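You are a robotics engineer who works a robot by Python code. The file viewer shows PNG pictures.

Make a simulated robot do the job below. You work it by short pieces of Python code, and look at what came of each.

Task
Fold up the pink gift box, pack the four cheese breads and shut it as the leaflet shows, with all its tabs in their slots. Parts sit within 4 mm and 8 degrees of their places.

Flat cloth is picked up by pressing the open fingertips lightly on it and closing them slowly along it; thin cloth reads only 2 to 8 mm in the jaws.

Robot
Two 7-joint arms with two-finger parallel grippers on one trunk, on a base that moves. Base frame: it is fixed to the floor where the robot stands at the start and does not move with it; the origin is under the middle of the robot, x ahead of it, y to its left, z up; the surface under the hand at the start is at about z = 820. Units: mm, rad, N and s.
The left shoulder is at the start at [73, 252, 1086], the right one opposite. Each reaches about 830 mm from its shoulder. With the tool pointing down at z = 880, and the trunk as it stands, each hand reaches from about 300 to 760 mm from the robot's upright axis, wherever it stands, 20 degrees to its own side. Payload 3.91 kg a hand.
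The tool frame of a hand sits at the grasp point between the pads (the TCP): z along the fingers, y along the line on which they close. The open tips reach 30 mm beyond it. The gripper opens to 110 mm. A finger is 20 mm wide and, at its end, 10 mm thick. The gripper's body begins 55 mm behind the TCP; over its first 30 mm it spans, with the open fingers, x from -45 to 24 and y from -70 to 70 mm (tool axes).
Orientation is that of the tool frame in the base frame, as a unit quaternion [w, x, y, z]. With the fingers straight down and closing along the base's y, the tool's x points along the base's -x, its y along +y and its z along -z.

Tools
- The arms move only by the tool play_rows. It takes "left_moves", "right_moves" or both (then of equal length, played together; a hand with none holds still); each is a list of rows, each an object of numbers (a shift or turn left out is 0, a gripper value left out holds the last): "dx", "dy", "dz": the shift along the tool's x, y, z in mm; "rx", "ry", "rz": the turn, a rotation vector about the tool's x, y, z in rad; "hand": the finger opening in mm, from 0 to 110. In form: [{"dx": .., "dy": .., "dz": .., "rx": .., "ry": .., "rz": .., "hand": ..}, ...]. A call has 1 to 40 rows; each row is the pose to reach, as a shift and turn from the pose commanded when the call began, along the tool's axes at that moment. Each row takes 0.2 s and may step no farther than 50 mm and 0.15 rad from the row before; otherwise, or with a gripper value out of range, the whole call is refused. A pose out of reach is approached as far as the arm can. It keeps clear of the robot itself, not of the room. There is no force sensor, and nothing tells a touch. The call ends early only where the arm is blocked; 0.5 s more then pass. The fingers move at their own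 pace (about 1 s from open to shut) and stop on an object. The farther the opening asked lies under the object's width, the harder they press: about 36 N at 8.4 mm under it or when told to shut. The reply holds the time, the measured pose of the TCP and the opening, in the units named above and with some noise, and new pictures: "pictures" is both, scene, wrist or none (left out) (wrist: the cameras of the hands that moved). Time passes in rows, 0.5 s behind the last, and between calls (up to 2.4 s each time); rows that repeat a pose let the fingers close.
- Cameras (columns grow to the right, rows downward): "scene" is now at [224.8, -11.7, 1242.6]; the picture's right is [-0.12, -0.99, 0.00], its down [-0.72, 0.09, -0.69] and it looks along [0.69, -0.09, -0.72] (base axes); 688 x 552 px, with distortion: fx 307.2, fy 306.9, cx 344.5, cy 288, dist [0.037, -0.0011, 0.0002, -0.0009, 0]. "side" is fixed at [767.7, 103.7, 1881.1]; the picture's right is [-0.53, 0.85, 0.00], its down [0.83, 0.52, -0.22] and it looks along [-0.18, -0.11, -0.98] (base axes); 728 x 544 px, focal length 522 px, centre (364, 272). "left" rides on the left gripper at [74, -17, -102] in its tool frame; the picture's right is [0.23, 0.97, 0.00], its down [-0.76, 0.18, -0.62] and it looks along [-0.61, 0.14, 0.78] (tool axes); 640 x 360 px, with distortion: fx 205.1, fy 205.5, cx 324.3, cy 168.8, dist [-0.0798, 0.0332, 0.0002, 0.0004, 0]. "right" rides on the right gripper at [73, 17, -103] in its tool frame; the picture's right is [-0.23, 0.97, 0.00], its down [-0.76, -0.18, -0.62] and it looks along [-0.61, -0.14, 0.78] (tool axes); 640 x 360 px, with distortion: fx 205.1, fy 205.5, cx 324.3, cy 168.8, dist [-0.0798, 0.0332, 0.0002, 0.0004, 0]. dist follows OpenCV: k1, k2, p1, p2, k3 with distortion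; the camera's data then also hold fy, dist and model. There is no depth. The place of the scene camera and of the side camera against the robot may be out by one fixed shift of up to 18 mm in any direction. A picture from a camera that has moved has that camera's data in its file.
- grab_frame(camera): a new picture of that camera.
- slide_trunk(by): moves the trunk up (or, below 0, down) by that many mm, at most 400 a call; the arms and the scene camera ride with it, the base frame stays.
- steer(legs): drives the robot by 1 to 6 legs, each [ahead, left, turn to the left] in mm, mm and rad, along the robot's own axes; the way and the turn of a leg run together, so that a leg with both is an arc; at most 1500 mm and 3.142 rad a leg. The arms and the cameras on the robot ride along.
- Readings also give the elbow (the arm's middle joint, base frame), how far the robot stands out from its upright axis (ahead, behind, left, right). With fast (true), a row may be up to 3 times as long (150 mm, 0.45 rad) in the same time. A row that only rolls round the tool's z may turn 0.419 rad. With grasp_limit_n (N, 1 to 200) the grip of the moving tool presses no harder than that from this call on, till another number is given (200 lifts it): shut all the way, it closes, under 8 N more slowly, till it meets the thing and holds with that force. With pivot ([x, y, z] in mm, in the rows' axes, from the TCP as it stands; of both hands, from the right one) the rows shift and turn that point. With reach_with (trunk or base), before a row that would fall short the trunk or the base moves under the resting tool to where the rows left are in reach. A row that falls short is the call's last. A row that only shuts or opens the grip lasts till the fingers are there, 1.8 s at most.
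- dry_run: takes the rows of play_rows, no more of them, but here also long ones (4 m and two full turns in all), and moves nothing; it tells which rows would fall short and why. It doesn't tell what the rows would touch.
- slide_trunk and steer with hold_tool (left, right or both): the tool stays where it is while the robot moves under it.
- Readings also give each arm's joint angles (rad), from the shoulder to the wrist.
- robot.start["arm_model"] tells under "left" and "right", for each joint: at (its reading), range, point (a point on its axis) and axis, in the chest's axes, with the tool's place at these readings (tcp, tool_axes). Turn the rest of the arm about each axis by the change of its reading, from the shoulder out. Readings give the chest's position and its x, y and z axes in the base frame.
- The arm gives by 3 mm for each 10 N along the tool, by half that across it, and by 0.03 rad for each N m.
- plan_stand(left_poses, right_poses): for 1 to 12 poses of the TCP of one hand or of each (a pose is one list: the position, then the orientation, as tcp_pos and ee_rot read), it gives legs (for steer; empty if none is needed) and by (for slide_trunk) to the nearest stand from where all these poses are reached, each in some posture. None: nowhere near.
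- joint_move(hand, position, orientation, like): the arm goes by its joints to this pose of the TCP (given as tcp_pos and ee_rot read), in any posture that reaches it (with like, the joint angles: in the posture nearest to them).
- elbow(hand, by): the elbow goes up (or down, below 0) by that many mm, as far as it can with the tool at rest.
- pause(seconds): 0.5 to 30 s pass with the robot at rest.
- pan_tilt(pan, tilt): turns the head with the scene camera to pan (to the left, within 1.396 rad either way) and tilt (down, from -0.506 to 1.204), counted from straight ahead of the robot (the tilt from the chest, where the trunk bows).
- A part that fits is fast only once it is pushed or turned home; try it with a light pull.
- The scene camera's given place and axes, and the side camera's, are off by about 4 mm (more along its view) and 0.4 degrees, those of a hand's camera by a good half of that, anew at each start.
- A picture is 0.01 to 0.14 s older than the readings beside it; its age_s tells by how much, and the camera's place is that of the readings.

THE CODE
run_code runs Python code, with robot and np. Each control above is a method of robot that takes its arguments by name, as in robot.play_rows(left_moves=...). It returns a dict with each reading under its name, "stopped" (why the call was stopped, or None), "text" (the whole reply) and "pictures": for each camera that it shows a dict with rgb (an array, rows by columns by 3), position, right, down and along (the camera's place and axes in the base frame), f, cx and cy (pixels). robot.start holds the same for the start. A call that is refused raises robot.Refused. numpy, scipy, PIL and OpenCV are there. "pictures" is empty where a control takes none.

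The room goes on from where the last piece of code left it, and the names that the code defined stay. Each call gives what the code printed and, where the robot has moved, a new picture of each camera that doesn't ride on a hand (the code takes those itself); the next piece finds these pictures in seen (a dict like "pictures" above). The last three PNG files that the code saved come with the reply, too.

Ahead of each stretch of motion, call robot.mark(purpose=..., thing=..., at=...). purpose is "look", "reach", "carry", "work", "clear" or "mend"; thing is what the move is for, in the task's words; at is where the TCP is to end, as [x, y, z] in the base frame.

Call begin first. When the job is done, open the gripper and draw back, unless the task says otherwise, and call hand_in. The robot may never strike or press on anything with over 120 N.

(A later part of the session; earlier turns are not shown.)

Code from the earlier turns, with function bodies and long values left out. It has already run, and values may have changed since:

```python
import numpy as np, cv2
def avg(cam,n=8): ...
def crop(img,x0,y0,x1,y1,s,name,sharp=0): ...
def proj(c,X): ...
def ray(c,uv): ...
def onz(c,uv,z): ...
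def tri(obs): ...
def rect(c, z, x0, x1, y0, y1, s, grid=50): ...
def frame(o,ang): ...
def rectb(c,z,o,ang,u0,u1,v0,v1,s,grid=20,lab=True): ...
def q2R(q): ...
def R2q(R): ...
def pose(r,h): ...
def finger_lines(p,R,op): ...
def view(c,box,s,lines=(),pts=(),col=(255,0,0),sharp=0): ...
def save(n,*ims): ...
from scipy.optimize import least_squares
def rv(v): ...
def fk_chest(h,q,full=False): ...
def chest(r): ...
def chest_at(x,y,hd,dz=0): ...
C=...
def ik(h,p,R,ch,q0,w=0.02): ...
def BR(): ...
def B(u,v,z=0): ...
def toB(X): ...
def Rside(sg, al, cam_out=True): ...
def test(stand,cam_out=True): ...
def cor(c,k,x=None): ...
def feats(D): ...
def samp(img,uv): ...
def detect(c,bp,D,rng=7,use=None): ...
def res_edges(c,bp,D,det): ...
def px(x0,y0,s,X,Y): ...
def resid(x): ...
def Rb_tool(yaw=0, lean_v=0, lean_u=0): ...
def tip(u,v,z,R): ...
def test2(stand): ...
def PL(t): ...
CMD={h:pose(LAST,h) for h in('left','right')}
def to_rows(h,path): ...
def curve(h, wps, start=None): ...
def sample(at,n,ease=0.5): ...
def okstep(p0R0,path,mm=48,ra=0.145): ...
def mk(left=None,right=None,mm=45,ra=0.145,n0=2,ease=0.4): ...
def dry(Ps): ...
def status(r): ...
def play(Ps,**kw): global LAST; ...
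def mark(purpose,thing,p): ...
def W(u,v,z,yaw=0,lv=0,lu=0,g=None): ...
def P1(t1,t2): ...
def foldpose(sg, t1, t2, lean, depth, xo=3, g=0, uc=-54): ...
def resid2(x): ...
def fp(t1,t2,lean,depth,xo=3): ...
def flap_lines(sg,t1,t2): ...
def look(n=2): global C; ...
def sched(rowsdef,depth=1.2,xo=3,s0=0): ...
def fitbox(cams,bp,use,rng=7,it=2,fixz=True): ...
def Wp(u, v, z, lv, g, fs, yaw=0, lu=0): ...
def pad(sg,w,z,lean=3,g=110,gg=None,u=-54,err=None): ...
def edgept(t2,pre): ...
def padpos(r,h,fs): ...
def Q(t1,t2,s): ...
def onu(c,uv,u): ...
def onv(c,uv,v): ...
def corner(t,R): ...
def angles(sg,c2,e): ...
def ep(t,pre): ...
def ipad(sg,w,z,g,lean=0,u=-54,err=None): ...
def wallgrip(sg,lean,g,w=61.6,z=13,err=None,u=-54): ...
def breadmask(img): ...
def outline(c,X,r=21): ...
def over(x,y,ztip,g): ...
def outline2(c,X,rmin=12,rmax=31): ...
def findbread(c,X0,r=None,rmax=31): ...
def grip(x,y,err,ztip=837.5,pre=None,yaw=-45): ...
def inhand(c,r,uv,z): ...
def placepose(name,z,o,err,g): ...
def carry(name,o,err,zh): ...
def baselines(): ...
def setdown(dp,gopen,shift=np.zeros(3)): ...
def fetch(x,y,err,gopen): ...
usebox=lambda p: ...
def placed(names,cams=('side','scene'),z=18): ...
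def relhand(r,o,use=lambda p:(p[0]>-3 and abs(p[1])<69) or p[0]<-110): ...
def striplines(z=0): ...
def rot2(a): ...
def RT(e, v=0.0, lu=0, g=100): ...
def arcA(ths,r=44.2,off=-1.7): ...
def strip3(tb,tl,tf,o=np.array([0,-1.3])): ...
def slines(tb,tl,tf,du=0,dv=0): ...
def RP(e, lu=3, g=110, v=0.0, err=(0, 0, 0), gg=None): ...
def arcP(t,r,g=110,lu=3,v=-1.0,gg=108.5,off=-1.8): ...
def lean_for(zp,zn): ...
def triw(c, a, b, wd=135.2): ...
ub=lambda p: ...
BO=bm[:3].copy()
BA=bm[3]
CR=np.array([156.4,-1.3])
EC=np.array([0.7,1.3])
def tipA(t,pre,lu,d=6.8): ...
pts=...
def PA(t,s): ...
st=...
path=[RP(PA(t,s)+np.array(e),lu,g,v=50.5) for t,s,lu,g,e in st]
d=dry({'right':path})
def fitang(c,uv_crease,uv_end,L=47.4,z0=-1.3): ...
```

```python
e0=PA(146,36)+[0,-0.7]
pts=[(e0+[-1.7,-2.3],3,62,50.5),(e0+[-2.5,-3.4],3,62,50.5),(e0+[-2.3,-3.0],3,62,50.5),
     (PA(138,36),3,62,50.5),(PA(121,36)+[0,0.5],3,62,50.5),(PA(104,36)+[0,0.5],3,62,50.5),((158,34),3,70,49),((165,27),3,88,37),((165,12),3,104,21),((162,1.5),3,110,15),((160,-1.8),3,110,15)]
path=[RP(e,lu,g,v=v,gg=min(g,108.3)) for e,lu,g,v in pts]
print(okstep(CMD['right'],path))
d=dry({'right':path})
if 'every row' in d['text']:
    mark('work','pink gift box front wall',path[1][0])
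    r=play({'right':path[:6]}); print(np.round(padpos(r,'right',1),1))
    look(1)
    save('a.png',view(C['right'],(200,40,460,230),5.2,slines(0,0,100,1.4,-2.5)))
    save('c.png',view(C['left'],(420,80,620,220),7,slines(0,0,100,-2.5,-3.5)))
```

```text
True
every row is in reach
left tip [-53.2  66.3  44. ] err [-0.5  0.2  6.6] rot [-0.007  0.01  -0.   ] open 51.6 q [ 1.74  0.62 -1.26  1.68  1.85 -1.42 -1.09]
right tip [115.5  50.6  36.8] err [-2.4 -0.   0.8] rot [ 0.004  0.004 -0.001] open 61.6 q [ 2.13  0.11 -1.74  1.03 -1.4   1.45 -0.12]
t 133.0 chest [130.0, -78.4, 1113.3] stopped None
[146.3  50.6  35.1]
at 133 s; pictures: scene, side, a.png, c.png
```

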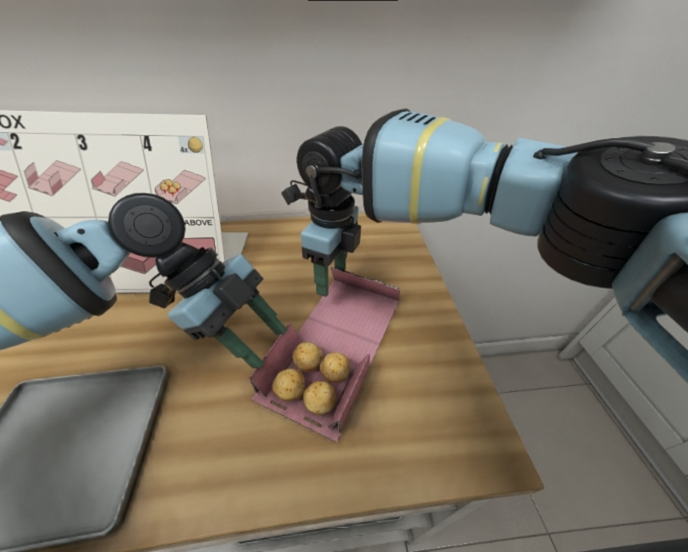

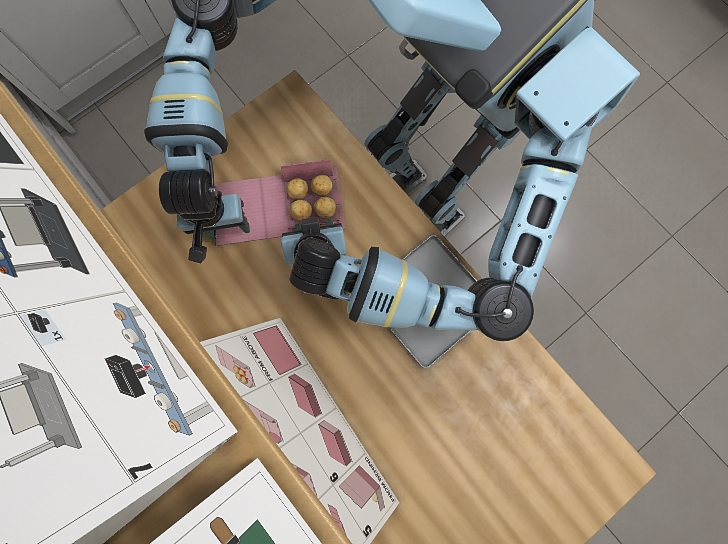

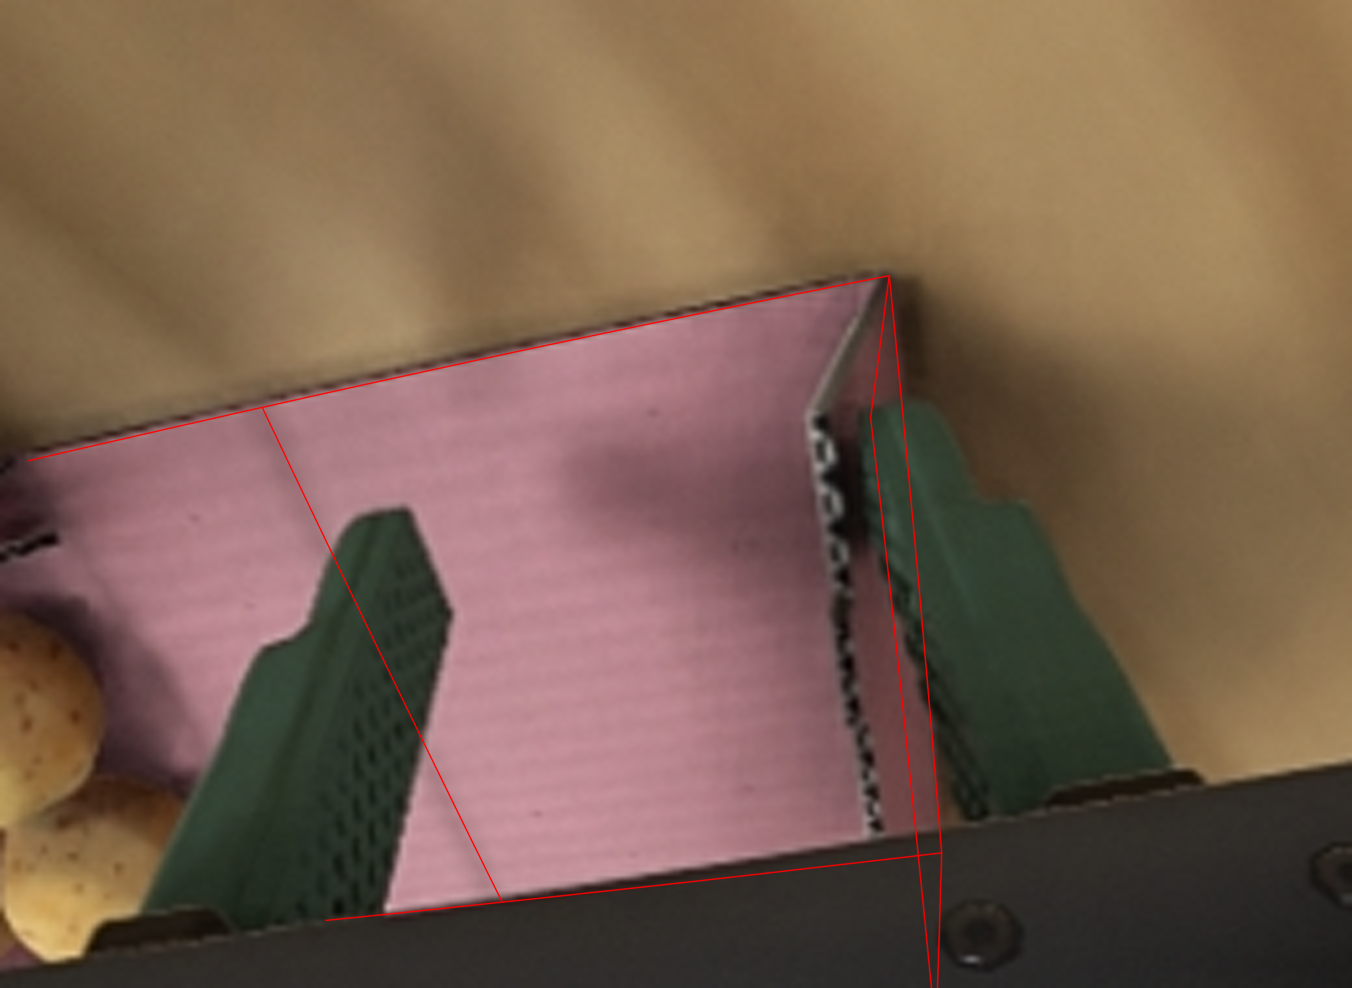

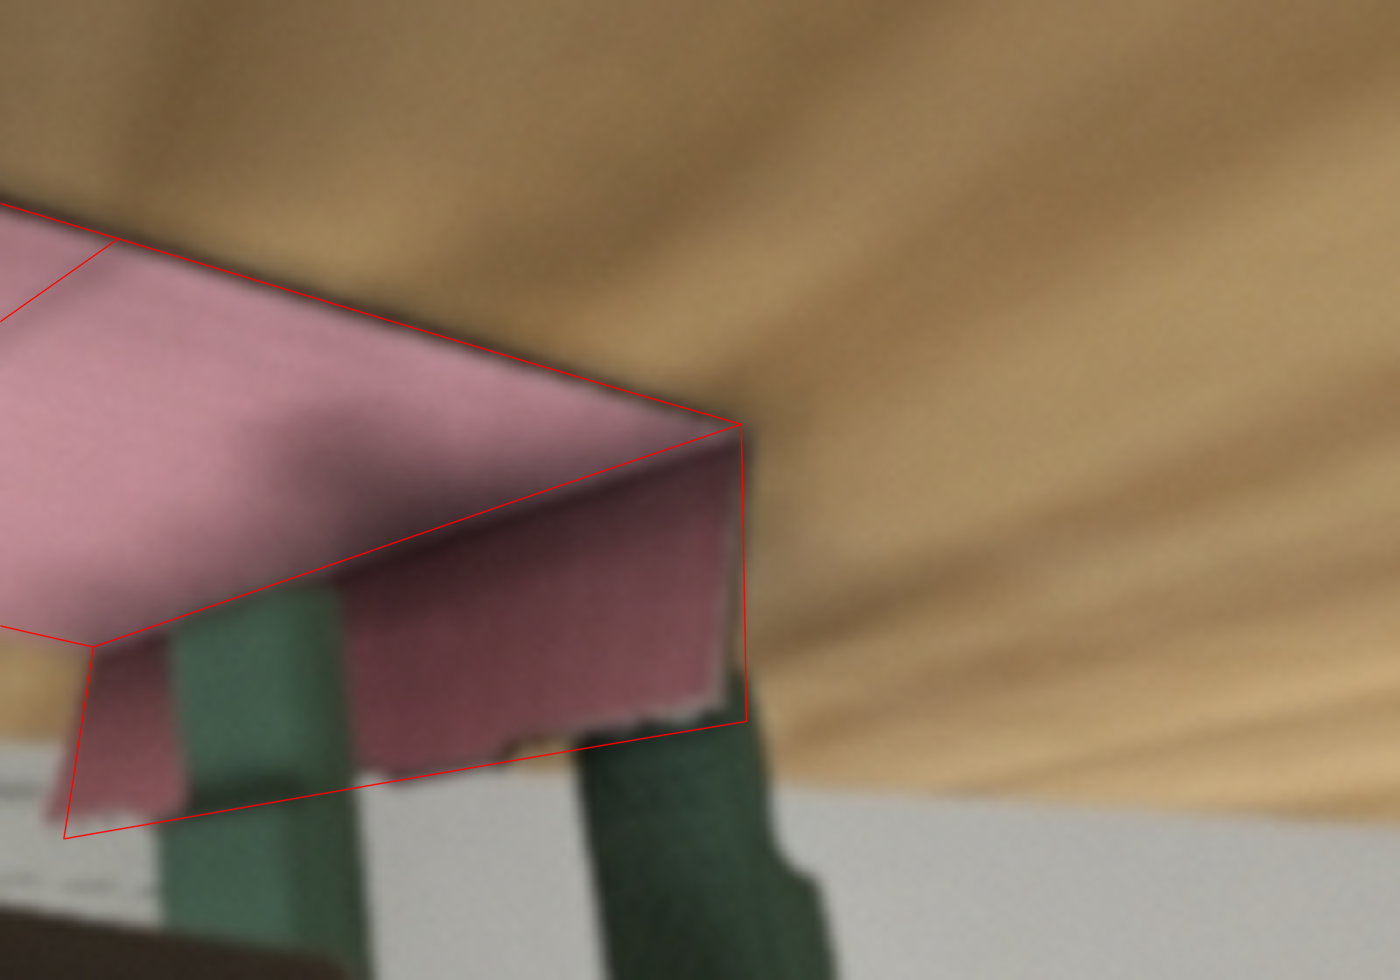

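```python
print(fitang(C['right'],px(200,40,5.2,884,278),px(200,40,5.2,817,413)))
mark('reach','pink gift box lid',path[-1][0])
r=play({'right':path[6:]}); print(np.round(padpos(r,'right',1),1),np.round(padpos(r,'right',-1),1))
look(2)
for k in ('side','scene'): bb=fitbox([k],np.r_[BO,BA],ub); print(k,np.round(toB(bb[:3]),1),np.degrees(bb[3]-BA))
save('a.png',view(C['right'],(240,0,520,230),4.5,slines(0,0,97,1.0,-2.5)))
save('c.png',view(C['left'],(420,80,620,220),7,slines(0,0,97,-2.5,-3.5)))
```

```text
(array([157.3,  65.2,  -1.3]), array([143.6,  65.2,  41. ]), np.float64(107.0), np.float64(2.1))
left tip [-53.1  66.3  44. ] err [-0.4  0.2  6.6] rot [-0.007  0.01  -0.   ] open 51.6 q [ 1.74  0.62 -1.26  1.68  1.85 -1.42 -1.09]
right tip [104.4  17.    1.1] err [-1.6  1.9  0.1] rot [ 0.005 -0.003  0.001] open 109.6 q [ 2.09  0.24 -1.77  1.25 -1.45  1.38 -0.02]
t 134.3 chest [130.0, -78.4, 1113.3] stopped None
[159.2  17.1  -1.6] [49.7 16.9  3.8]
{'side': (22, 0.1)} [ 530.  -224.9  823. ] -49.857960010964376
side [-1.5 -1.8  0. ] -0.2770963395924871
{'scene': (27, 0.23)} [ 532. -224.  823.] -49.76778246708034
scene [-0.9  0.3  0. ] -0.1869187957084502
at 134 s; pictures: scene, side, a.png, c.png
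```

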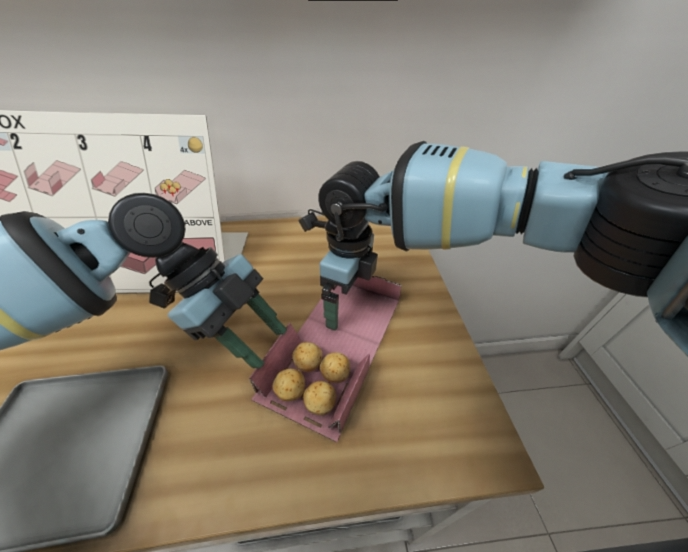

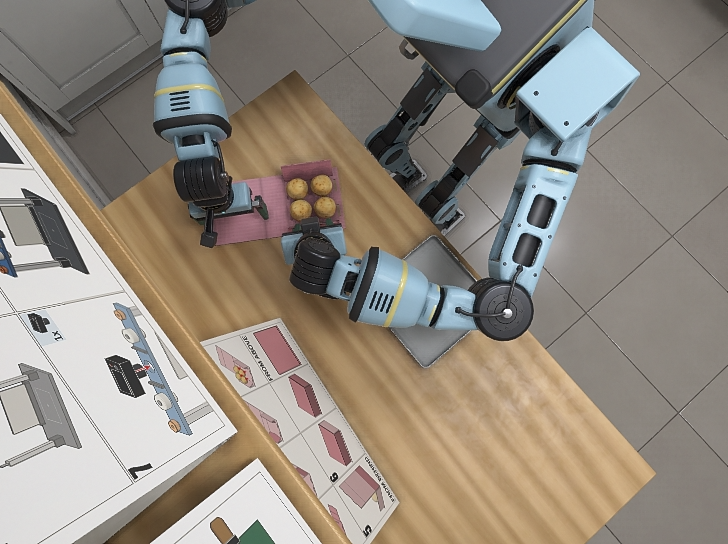

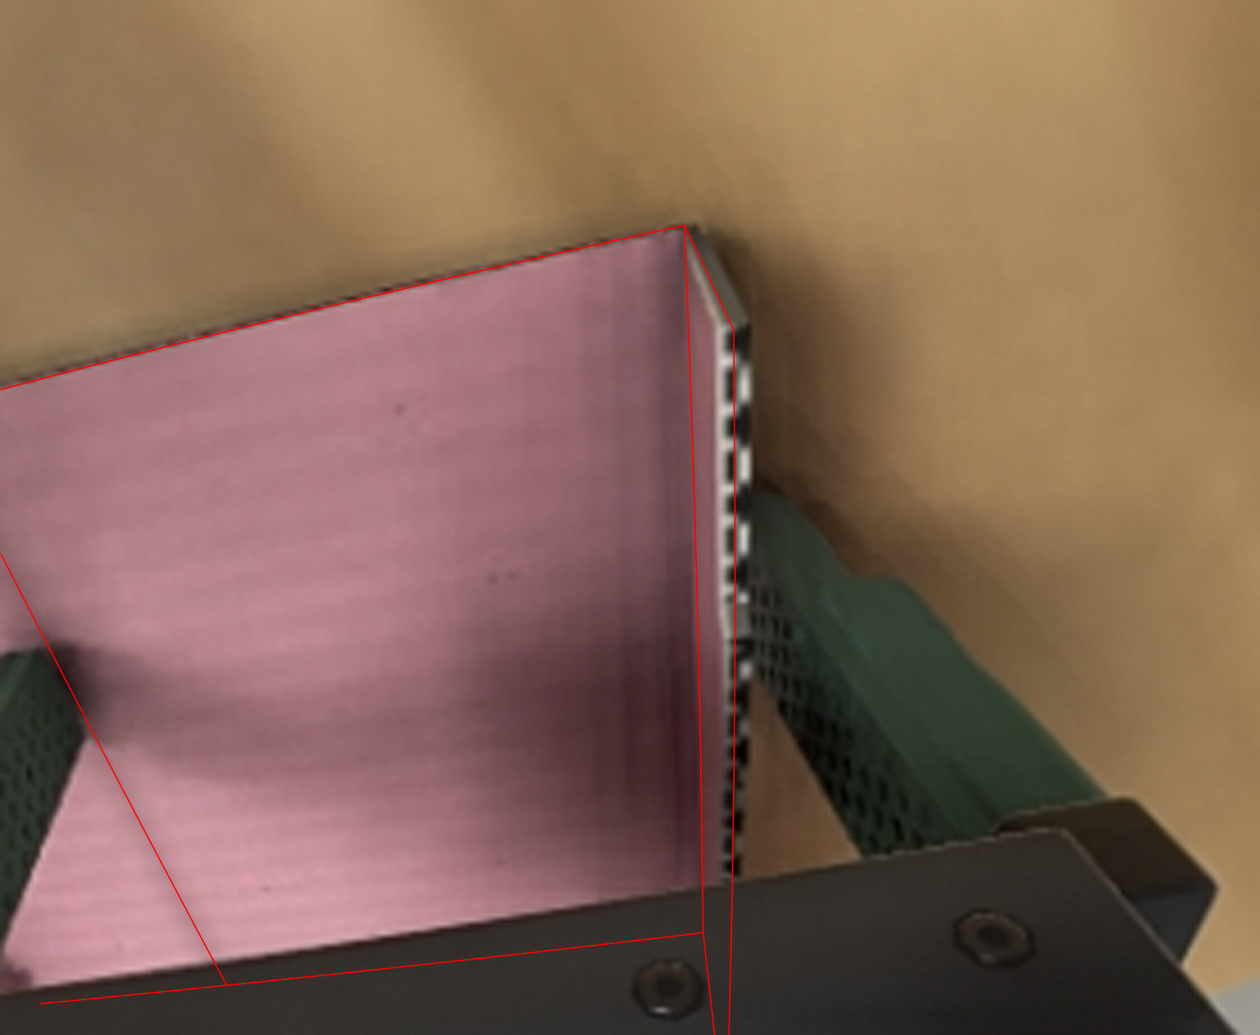

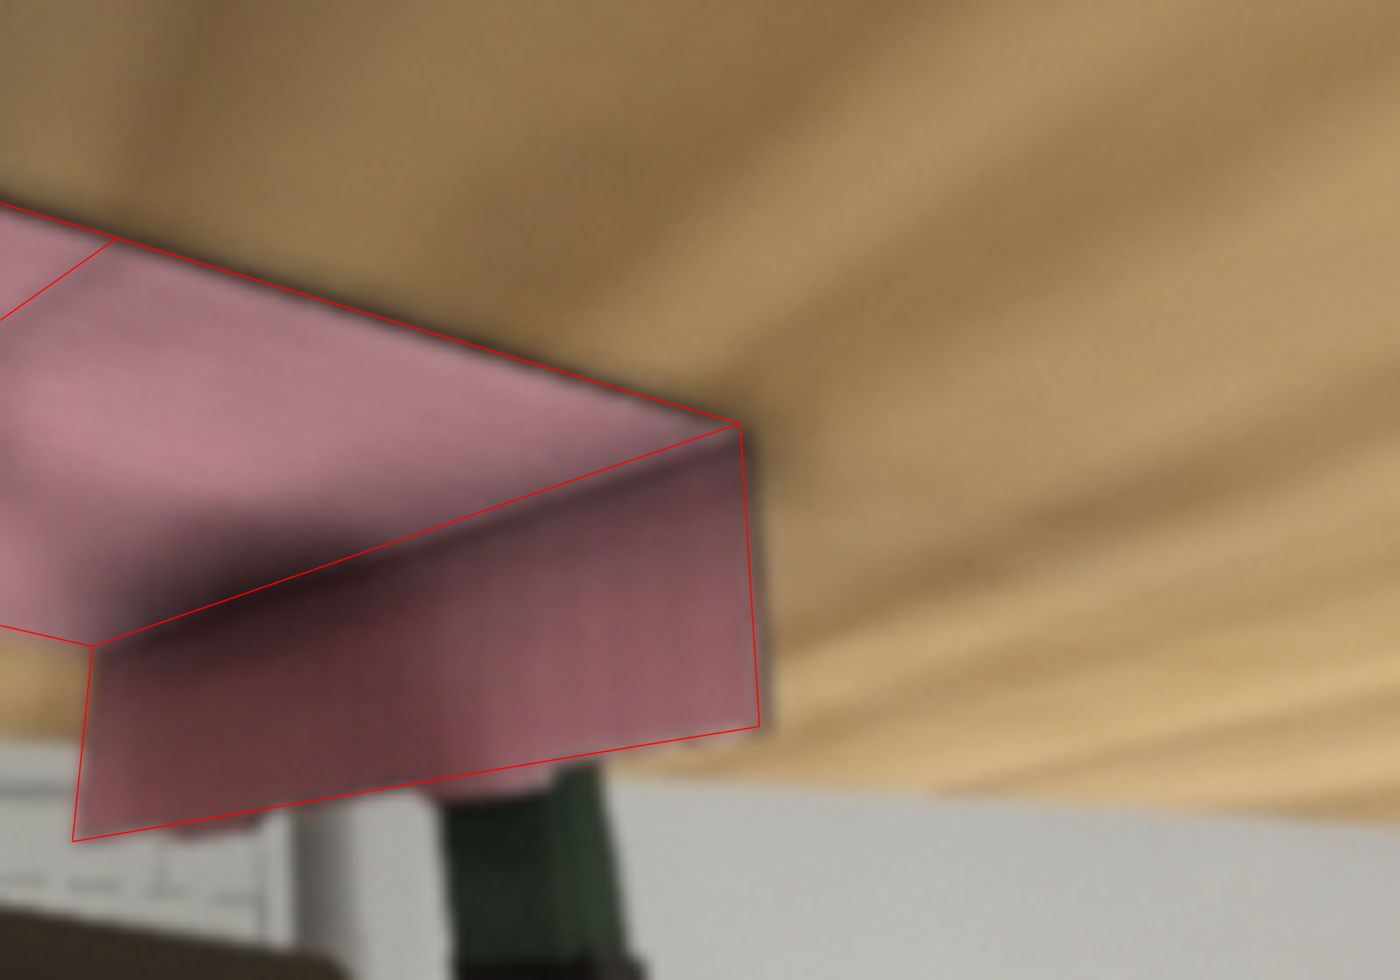

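```python
OB=np.array([-0.8,-1.3])
def Kp(tb,tl,s=109.1,off=-0.6): return OB+rot2(tb)@[48.9,0]+rot2(tb+tl)@[s,off]
def tipB(a,pre=2.3,ec=(0.6,0.6)):
    t=np.radians(a); return Kp(a,a)-[0,1.2]-pre*np.array([np.cos(t),np.sin(t)])+np.array(ec)
pts=[(158.3,-3.2),(156.2,-3.3),(155.0,-3.1)]+[tipB(a,2.7) for a in(0.6,1.8,3.8,6.5,9.5,12)]
print(np.round(pts,1).tolist())
path=[RP(e,3,110,v=15.5,gg=108.3) for e in pts]
d=dry({'right':path})
if 'every row' in d['text']:
    mark('work','pink gift box lid',RP((-92,50),3,110,v=15)[0])
    r=play({'right':path}); print(np.round(padpos(r,'right',1),1),np.round(padpos(r,'right',-1),1))
    look(1)
    save('a.png',view(C['right'],(140,0,520,230),3.8,slines(12,12,97,1.0,-2.5)))
    save('c.png',view(C['left'],(320,60,640,260),4.6,slines(12,12,97,-2.5,-3.5)))
```

```text
[[158.3, -3.2], [156.2, -3.3], [155.0, -3.1], [155.1, 0.3], [154.9, 5.8], [154.1, 15.0], [152.1, 27.3], [148.7, 40.7], [144.9, 51.5]]
every row is in reach
left tip [-53.   66.3  43.9] err [-0.3  0.2  6.5] rot [-0.007  0.01  -0.   ] open 51.3 q [ 1.74  0.62 -1.26  1.68  1.85 -1.42 -1.1 ]
right tip [91.7 14.1 53. ] err [ 0.7 -1.5 -1.3] rot [ 0.002 -0.006 -0.005] open 110.1 q [ 2.17  0.25 -1.73  1.33 -1.41  1.46  0.04]
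t 136.5 chest [130.1, -78.6, 1113.3] stopped None
[146.7  13.8  50.5] [36.7 14.3 55.6]
at 137 s; pictures: scene, side, a.png, c.png
```

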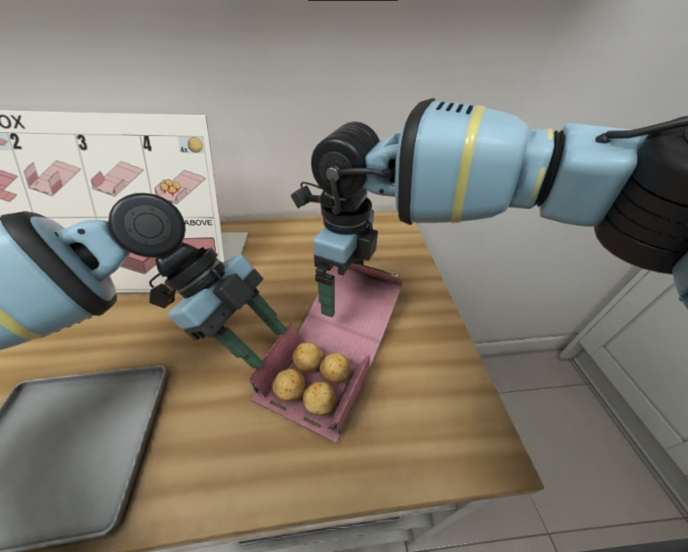

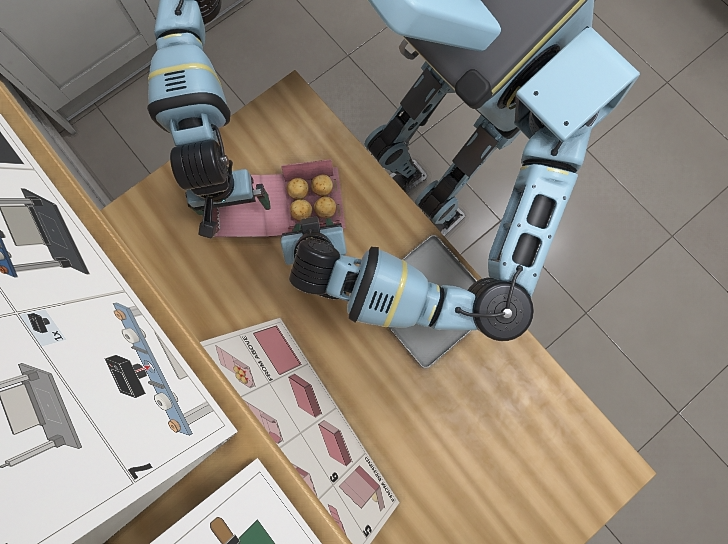

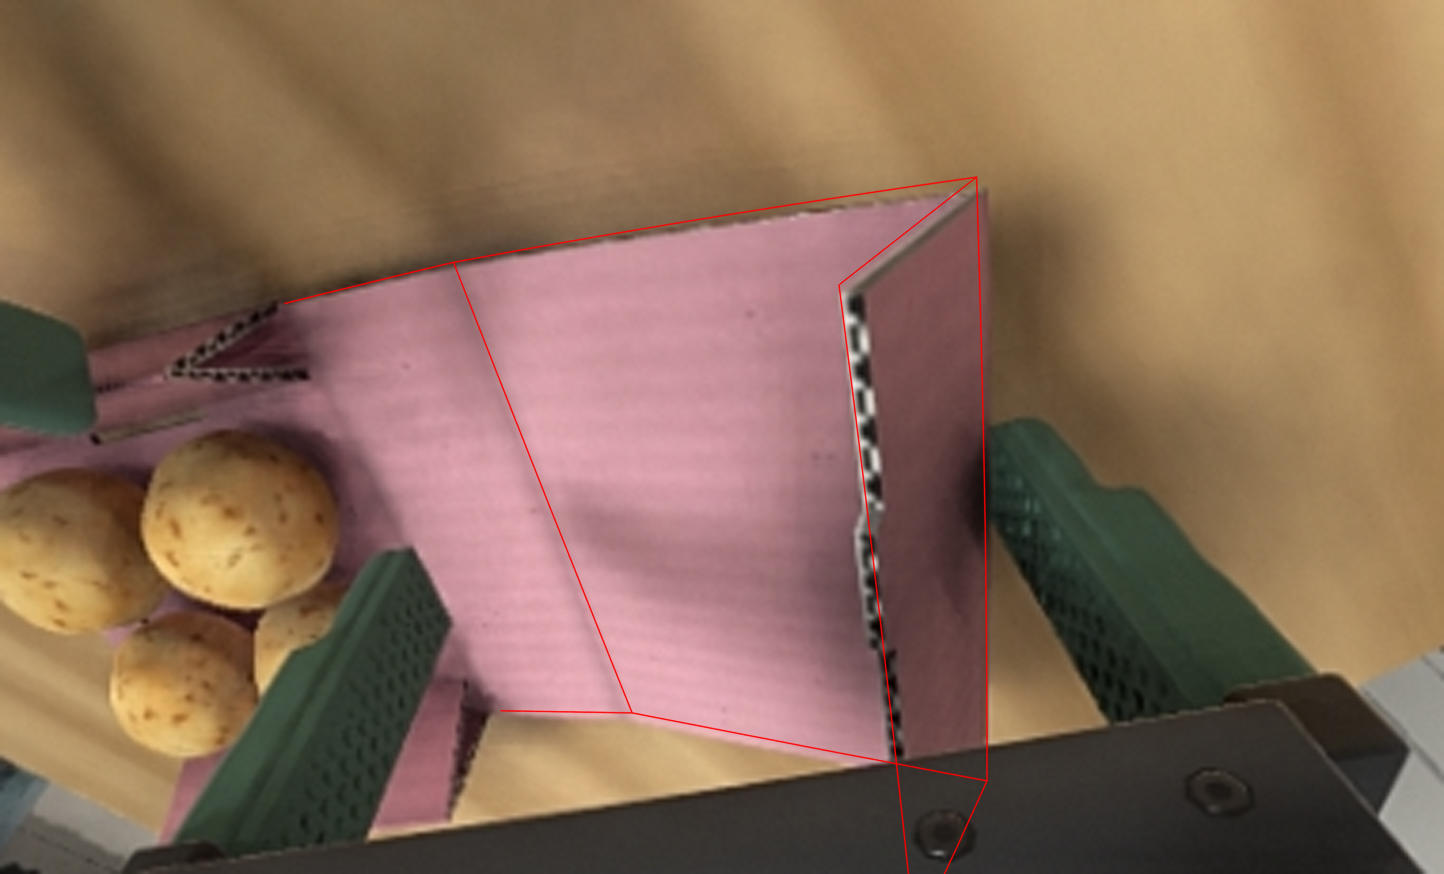

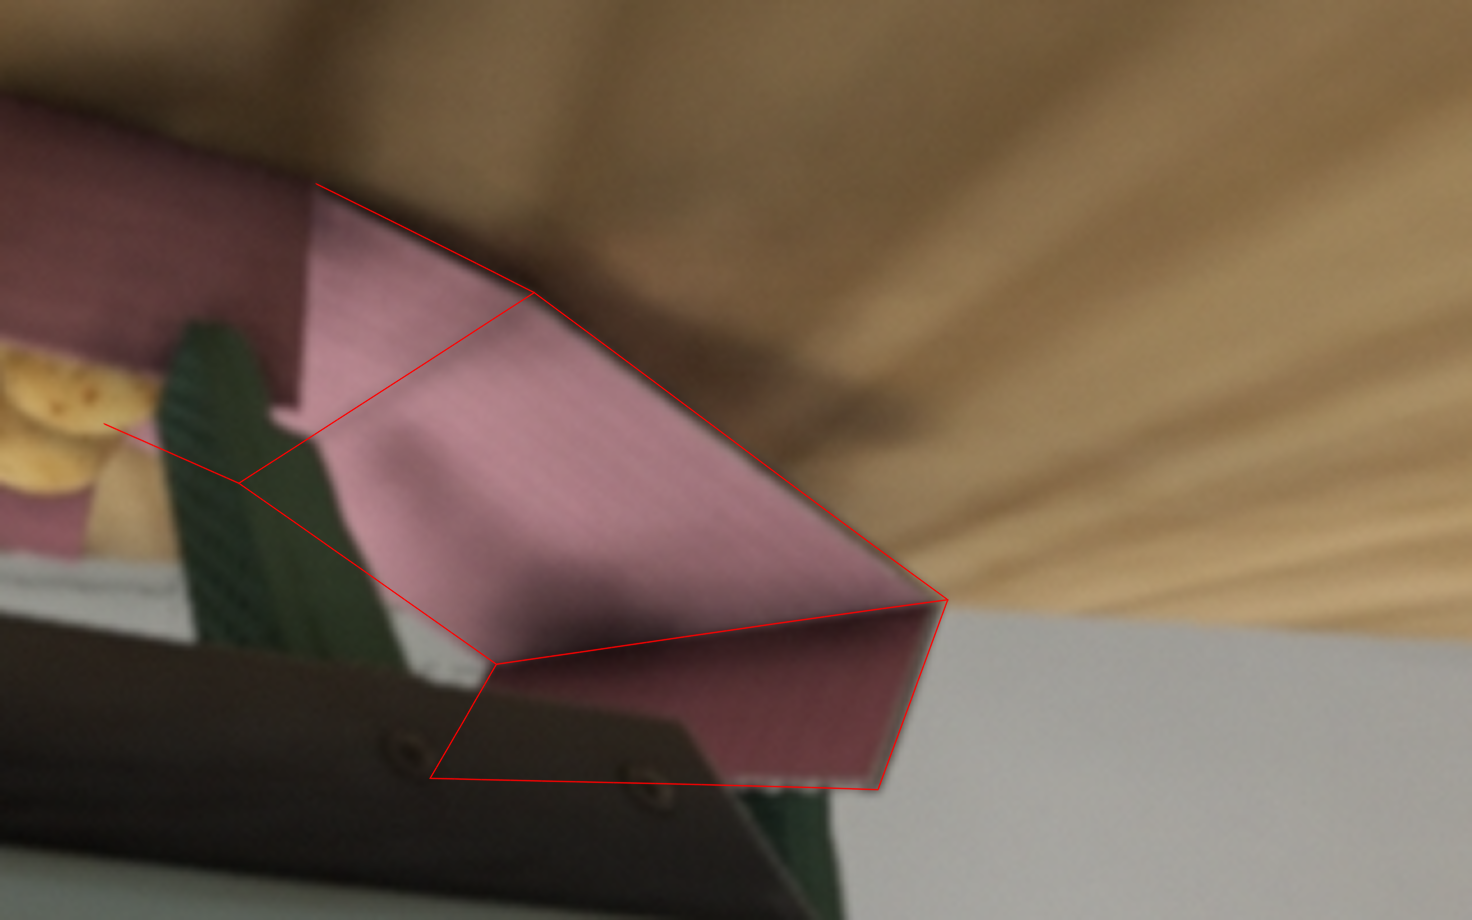

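```python
def tipB2(tb,tl,pre=2.3,ec=(0.3,0.9)):
    t=np.radians(tb); return Kp(tb,tl)-[0,1.2]-pre*np.array([np.cos(t),np.sin(t)])+np.array(ec)
pts=[tipB2(*a) for a in[(14.5,15),(18,19.5),(22,24.5),(26,30),(29,35.5)]]+[(76,122),(66,121.5),(57.5,118.5),(51,115)]
print(np.round(pts,1).tolist())
lus=[3,3.5,4,5,6,7,7,7,6]
path=[RP(e,lu,110,v=15.5,gg=109) for e,lu in zip(pts,lus)]
d=dry({'right':path})
if 'every row' in d['text']:
    r=play({'right':path}); print(np.round(padpos(r,'right',1),1),np.round(padpos(r,'right',-1),1))
    look(1)
    save('a.png',view(C['right'],(100,0,520,260),3.4,slines(30,55,97,1.0,-2.5)))
    save('c.png',view(C['left'],(320,60,640,260),4.6,slines(30,55,97,-2.5,-3.5)))
```

```text
[[139.9, 63.3], [130.7, 78.7], [118.2, 94.6], [102.9, 108.9], [87.8, 119.2], [76.0, 122.0], [66.0, 121.5], [57.5, 118.5], [51.0, 115.0]]
every row is in reach
left tip [-52.8  67.   44.6] err [-0.1  1.   7.1] rot [-0.009  0.008 -0.002] open 51.0 q [ 1.73  0.62 -1.26  1.67  1.85 -1.41 -1.1 ]
right tip [ -4.   16.4 120.4] err [-0.9  0.7 -0.2] rot [ 0.004 -0.006  0.002] open 110.0 q [ 2.28  0.23 -1.66  1.55 -1.28  1.5   0.28]
t 138.7 chest [129.3, -79.2, 1115.7] stopped None
[ 50.8  16.5 115. ] [-58.7  16.3 125.9]
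at 139 s; pictures: scene, side, a.png, c.png
```

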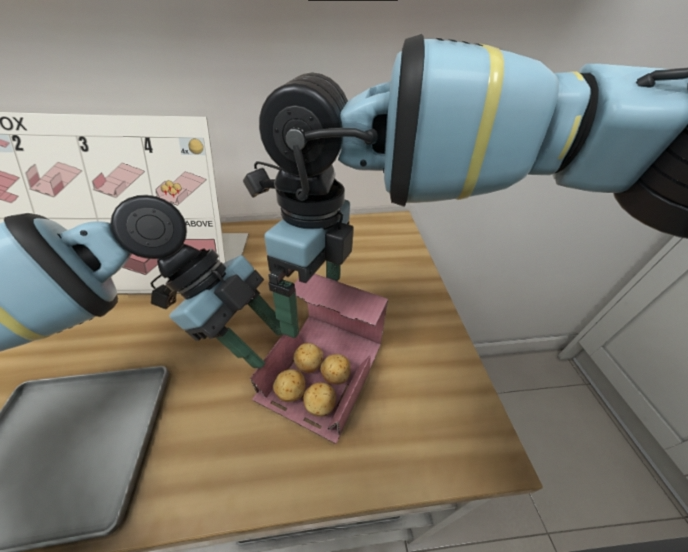

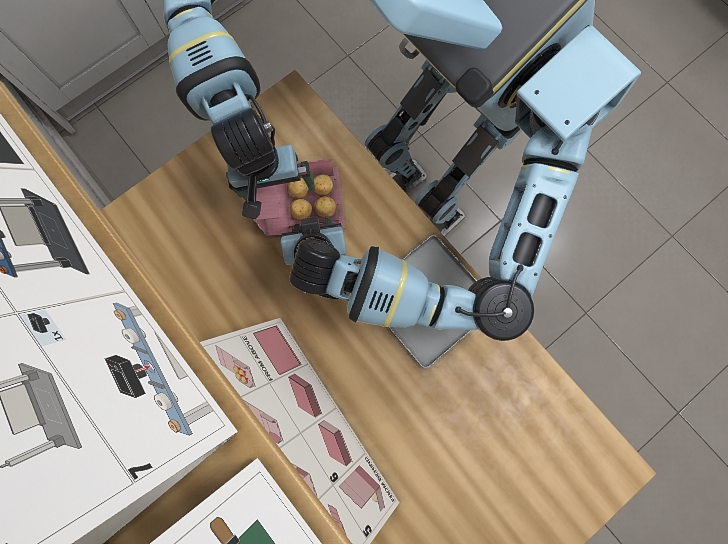

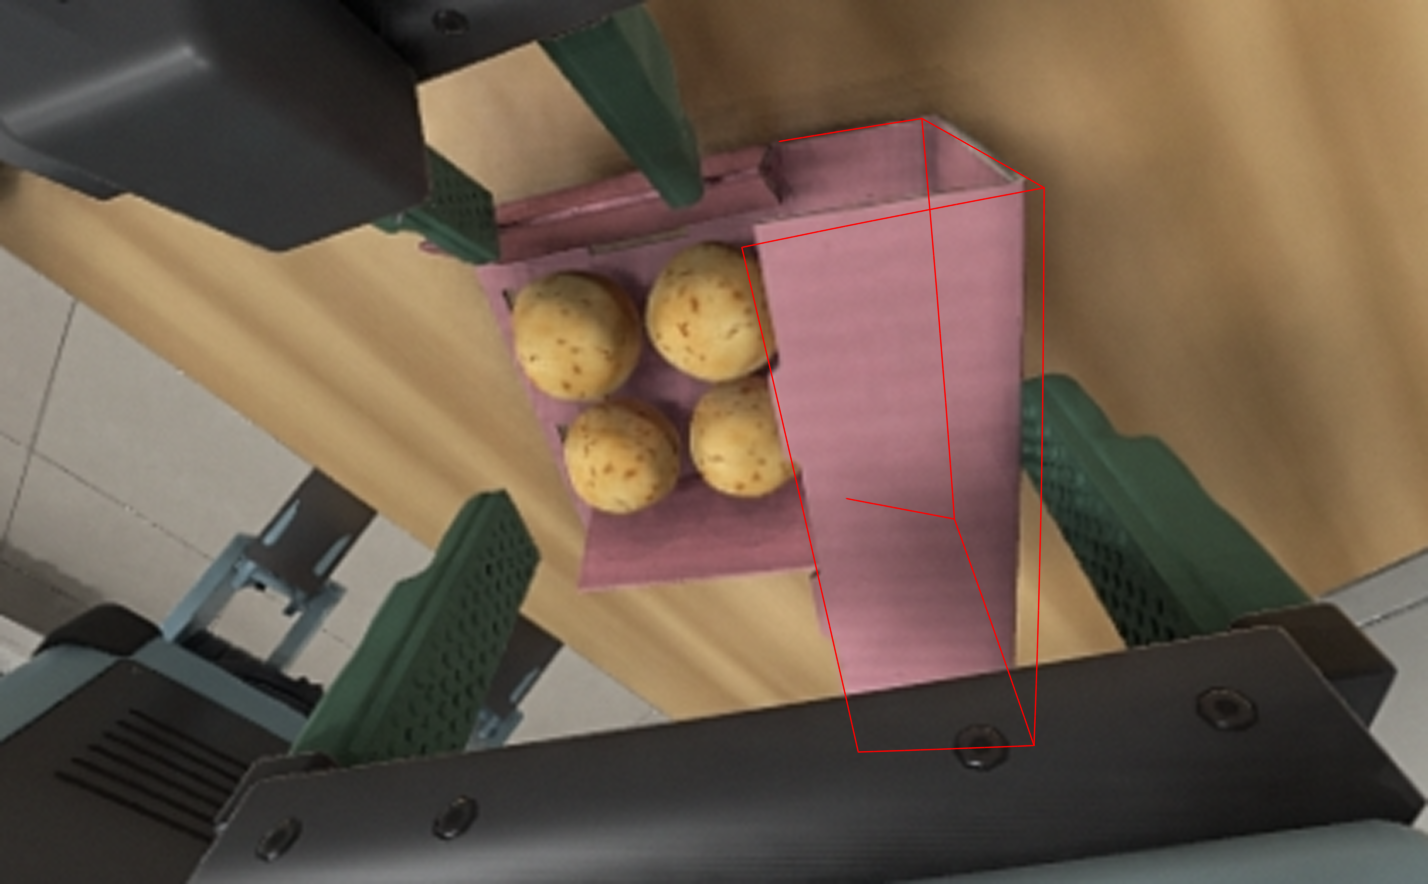

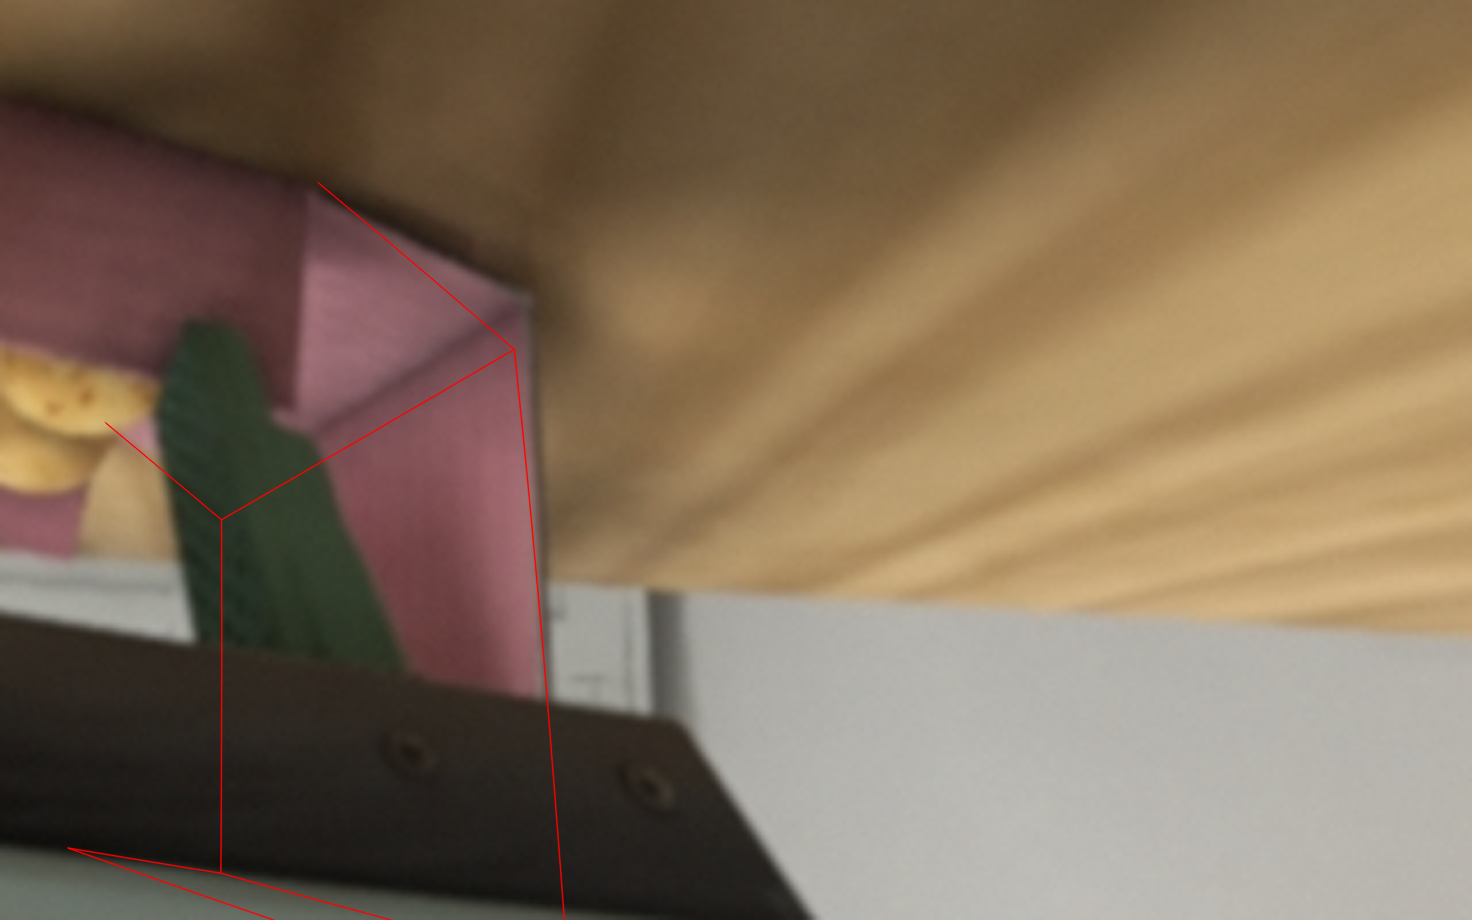

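```python
def fitchain(obs,x0,free=(0,1,2,3,4)):
    # obs: (camera, index of chain point 0..3, side +1/-1, pixel); x=(tb,tl,tf,du,dv)
    x0=np.array(x0,float)
    def f(y):
        x=x0.copy(); x[list(free)]=y; P=strip3(*x[:3]); res=[]
        for c,i,s,uv in obs: res+=list(proj(c,B(P[i][0]+x[3],67.6*s+x[4],P[i][1]))-uv)
        return np.array(res)
    s=least_squares(f,x0[list(free)]); x=x0.copy(); x[list(free)]=s.x
    return np.round(x,1),np.round(s.fun,1)
c=C['right']; q=lambda X,Y: px(100,0,3.4,X,Y)
print(fitchain([(c,0,1,q(778,143)),(c,1,1,q(931,116)),(c,2,1,q(1020,181)),(c,3,1,q(754,229))],[13,75,97,1,-2.5]))
c=C['left']; q=lambda X,Y: px(320,60,4.6,X,Y)
print(fitchain([(c,0,1,q(308,190)),(c,1,1,q(531,296))],[13,75,97,-2.5,-3.5],free=(0,3)))
x=[13,75,97]
save('a.png',view(C['right'],(280,10,440,160),7,slines(13,75,97,1.0,-3)))
save('b.png',view(C['scene'],(250,250,410,450),5,slines(13,75,97,-1.5,-1)))
print(np.round(strip3(13,75,97),1))
```

```text
(array([ 1.530e+01,  7.240e+01,  1.027e+02,  1.000e-01, -3.200e+00]), array([-0.4,  0.7,  0.4, -0.5,  0.3,  0.4, -0.4, -0.4]))
(array([13.7, 75. , 97. , -3.4, -3.5]), array([ 0.9, -1.8, -0.4, -0.1]))
[[  0.   -1.3]
 [ 47.6   9.7]
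 [ 51.4 117.4]
 [  4.2 113.3]]
at 139 s; pictures: a.png, b.png
```

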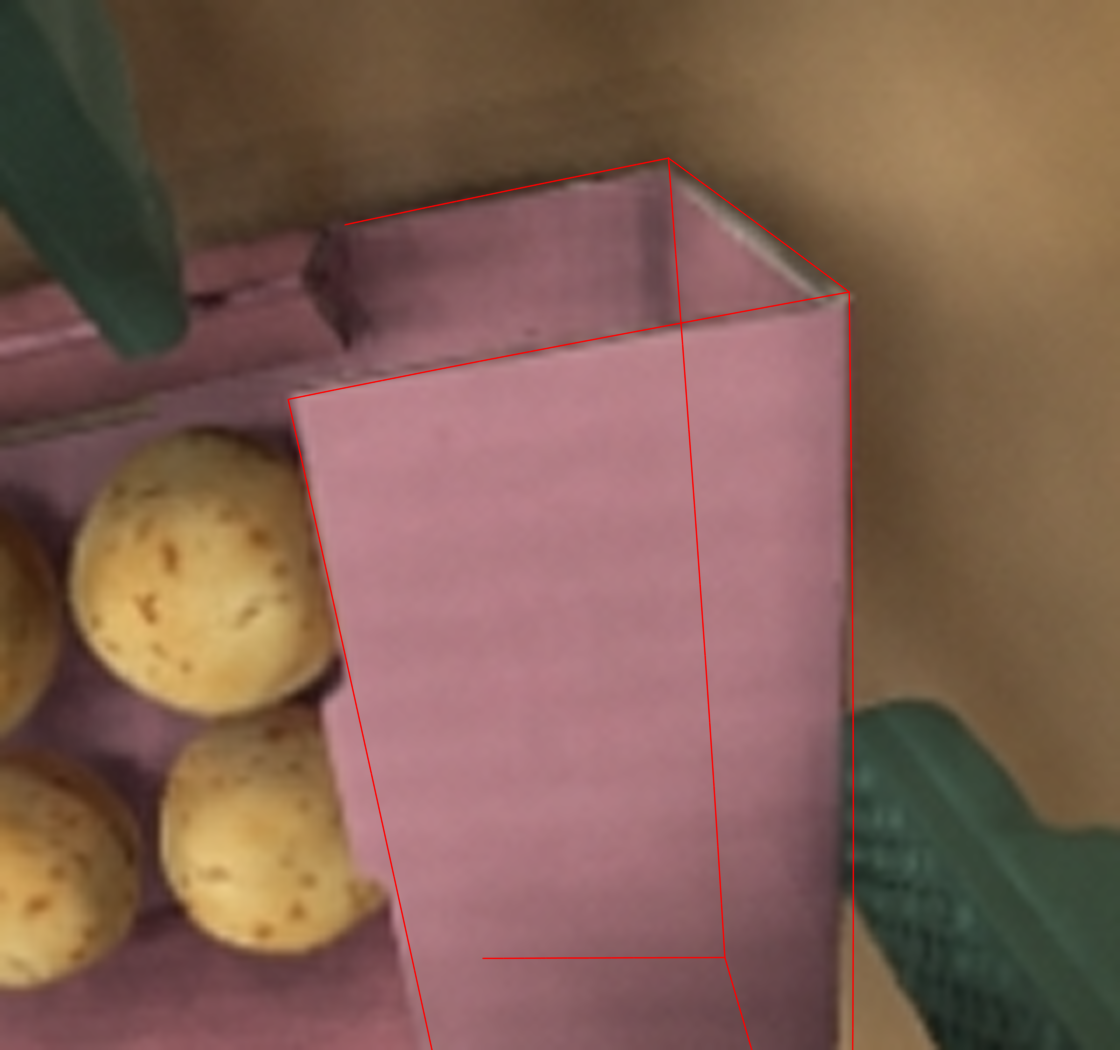

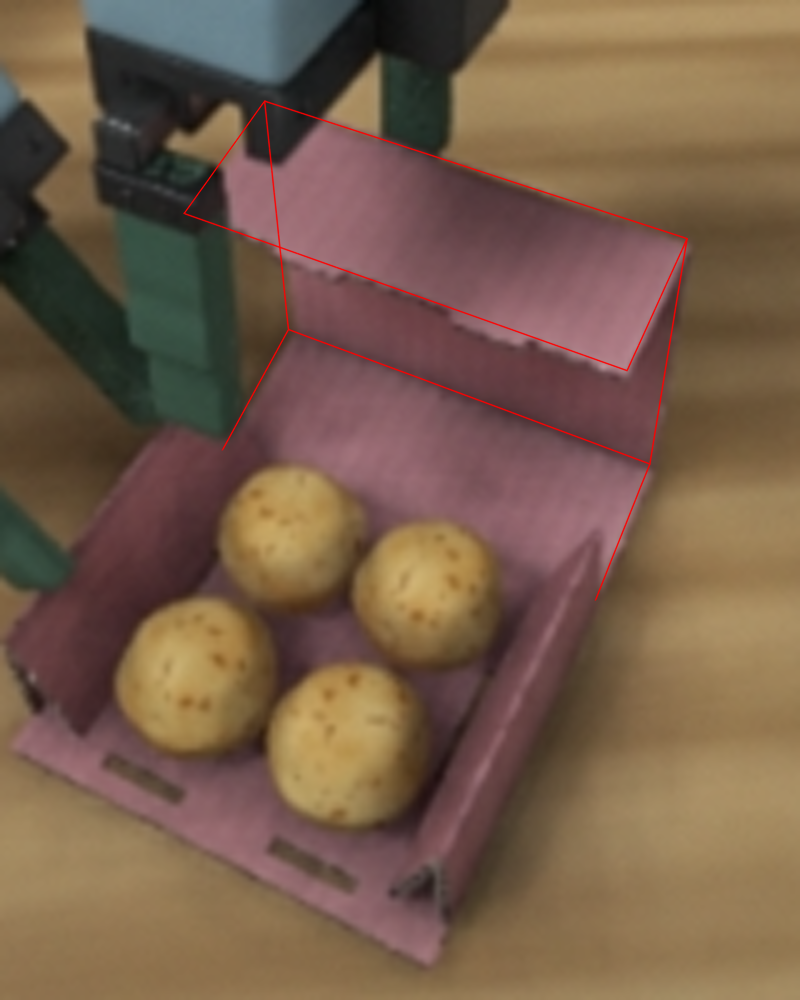

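```python
def tipC(tb,tl,s=105.0,off=-0.5,ec=(0.3,0.0)): return Kp(tb,tl,s,off)+np.array(ec)
seq=[(19,74),(28,73.2),(38,72.3),(48,71.2),(58,70),(67,68.5),(75,67),(82,65.5),(87,64.5),(90,64)]
pr=[RP(tipC(*a),lu,110,v=15.5,gg=109.7) for a,lu in zip(seq,np.linspace(5.5,2,len(seq)))]
pL,RL=CMD['left']
def hold(a,dl,up):
    piv=np.array([-4,-33,30.]); P=pL+RL@piv
    R=rv(BR()@np.array([-np.radians(dl),0,0]))@RL@rv([-np.radians(a),0,0])
    return (P+np.array([0,0,up])-R@piv,R,51)
fr=[0,0,0.15,0.45,0.75,0.95,1,1,1,1]
pl=[hold(15*f,5*f,2.0*f) for f in fr]
p,R,g=pl[-1]
for nm,x in [('back upper',[-10,25.5,30]),('back upper o',[-10,34.5,30]),('front upper',[-10,-25.5,30]),('front lower',[10,-34.5,30]),('hous',[-45,0,-55]),('hous2',[-45,0,-100]),('hous lo',[24,-70,-55]),('cam',[74,-17,-102])]: print(nm,np.round(toB(p+R@np.array(x,float)),1))
print([np.round(tipC(*a),1).tolist() for a in seq])
dry({'left':pl,'right':pr})
more=[RP(tipC(90,t),lu,110,v=15.5,gg=109.7) for t,lu in[(70,1.5),(77,1),(84,0.5),(90,0)]]
dry({'left':pl+[pl[-1]]*4,'right':pr+more})
for p,R,g in [pr[-1],more[1],more[-1]]: print('cam',np.round(toB(p+R@[73,17,-103]),1))
```

```text
back upper [-29.   68.9  56.9]
back upper o [-20.3  70.7  58.6]
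front upper [-78.   58.8  46.9]
front lower [-87.2  72.3  32.3]
hous [-76.1  89.1 137.4]
hous2 [-88.5 116.6 170.7]
hous lo [-145.2  128.1   79.3]
cam [-108.6  205.6   92.4]
[[40.7, 119.5], [22.8, 124.8], [2.1, 127.5], [-18.6, 126.9], [-38.8, 123.2], [-55.9, 117.7], [-70.3, 111.0], [-82.0, 104.0], [-90.0, 98.1], [-94.7, 94.1]]
every row is in reach
every row is in reach
cam [-127.8   88.5  228.3]
cam [-138.2   88.5  205.3]
cam [-143.4   88.5  181.1]
at 139 s; pictures: scene, side
```

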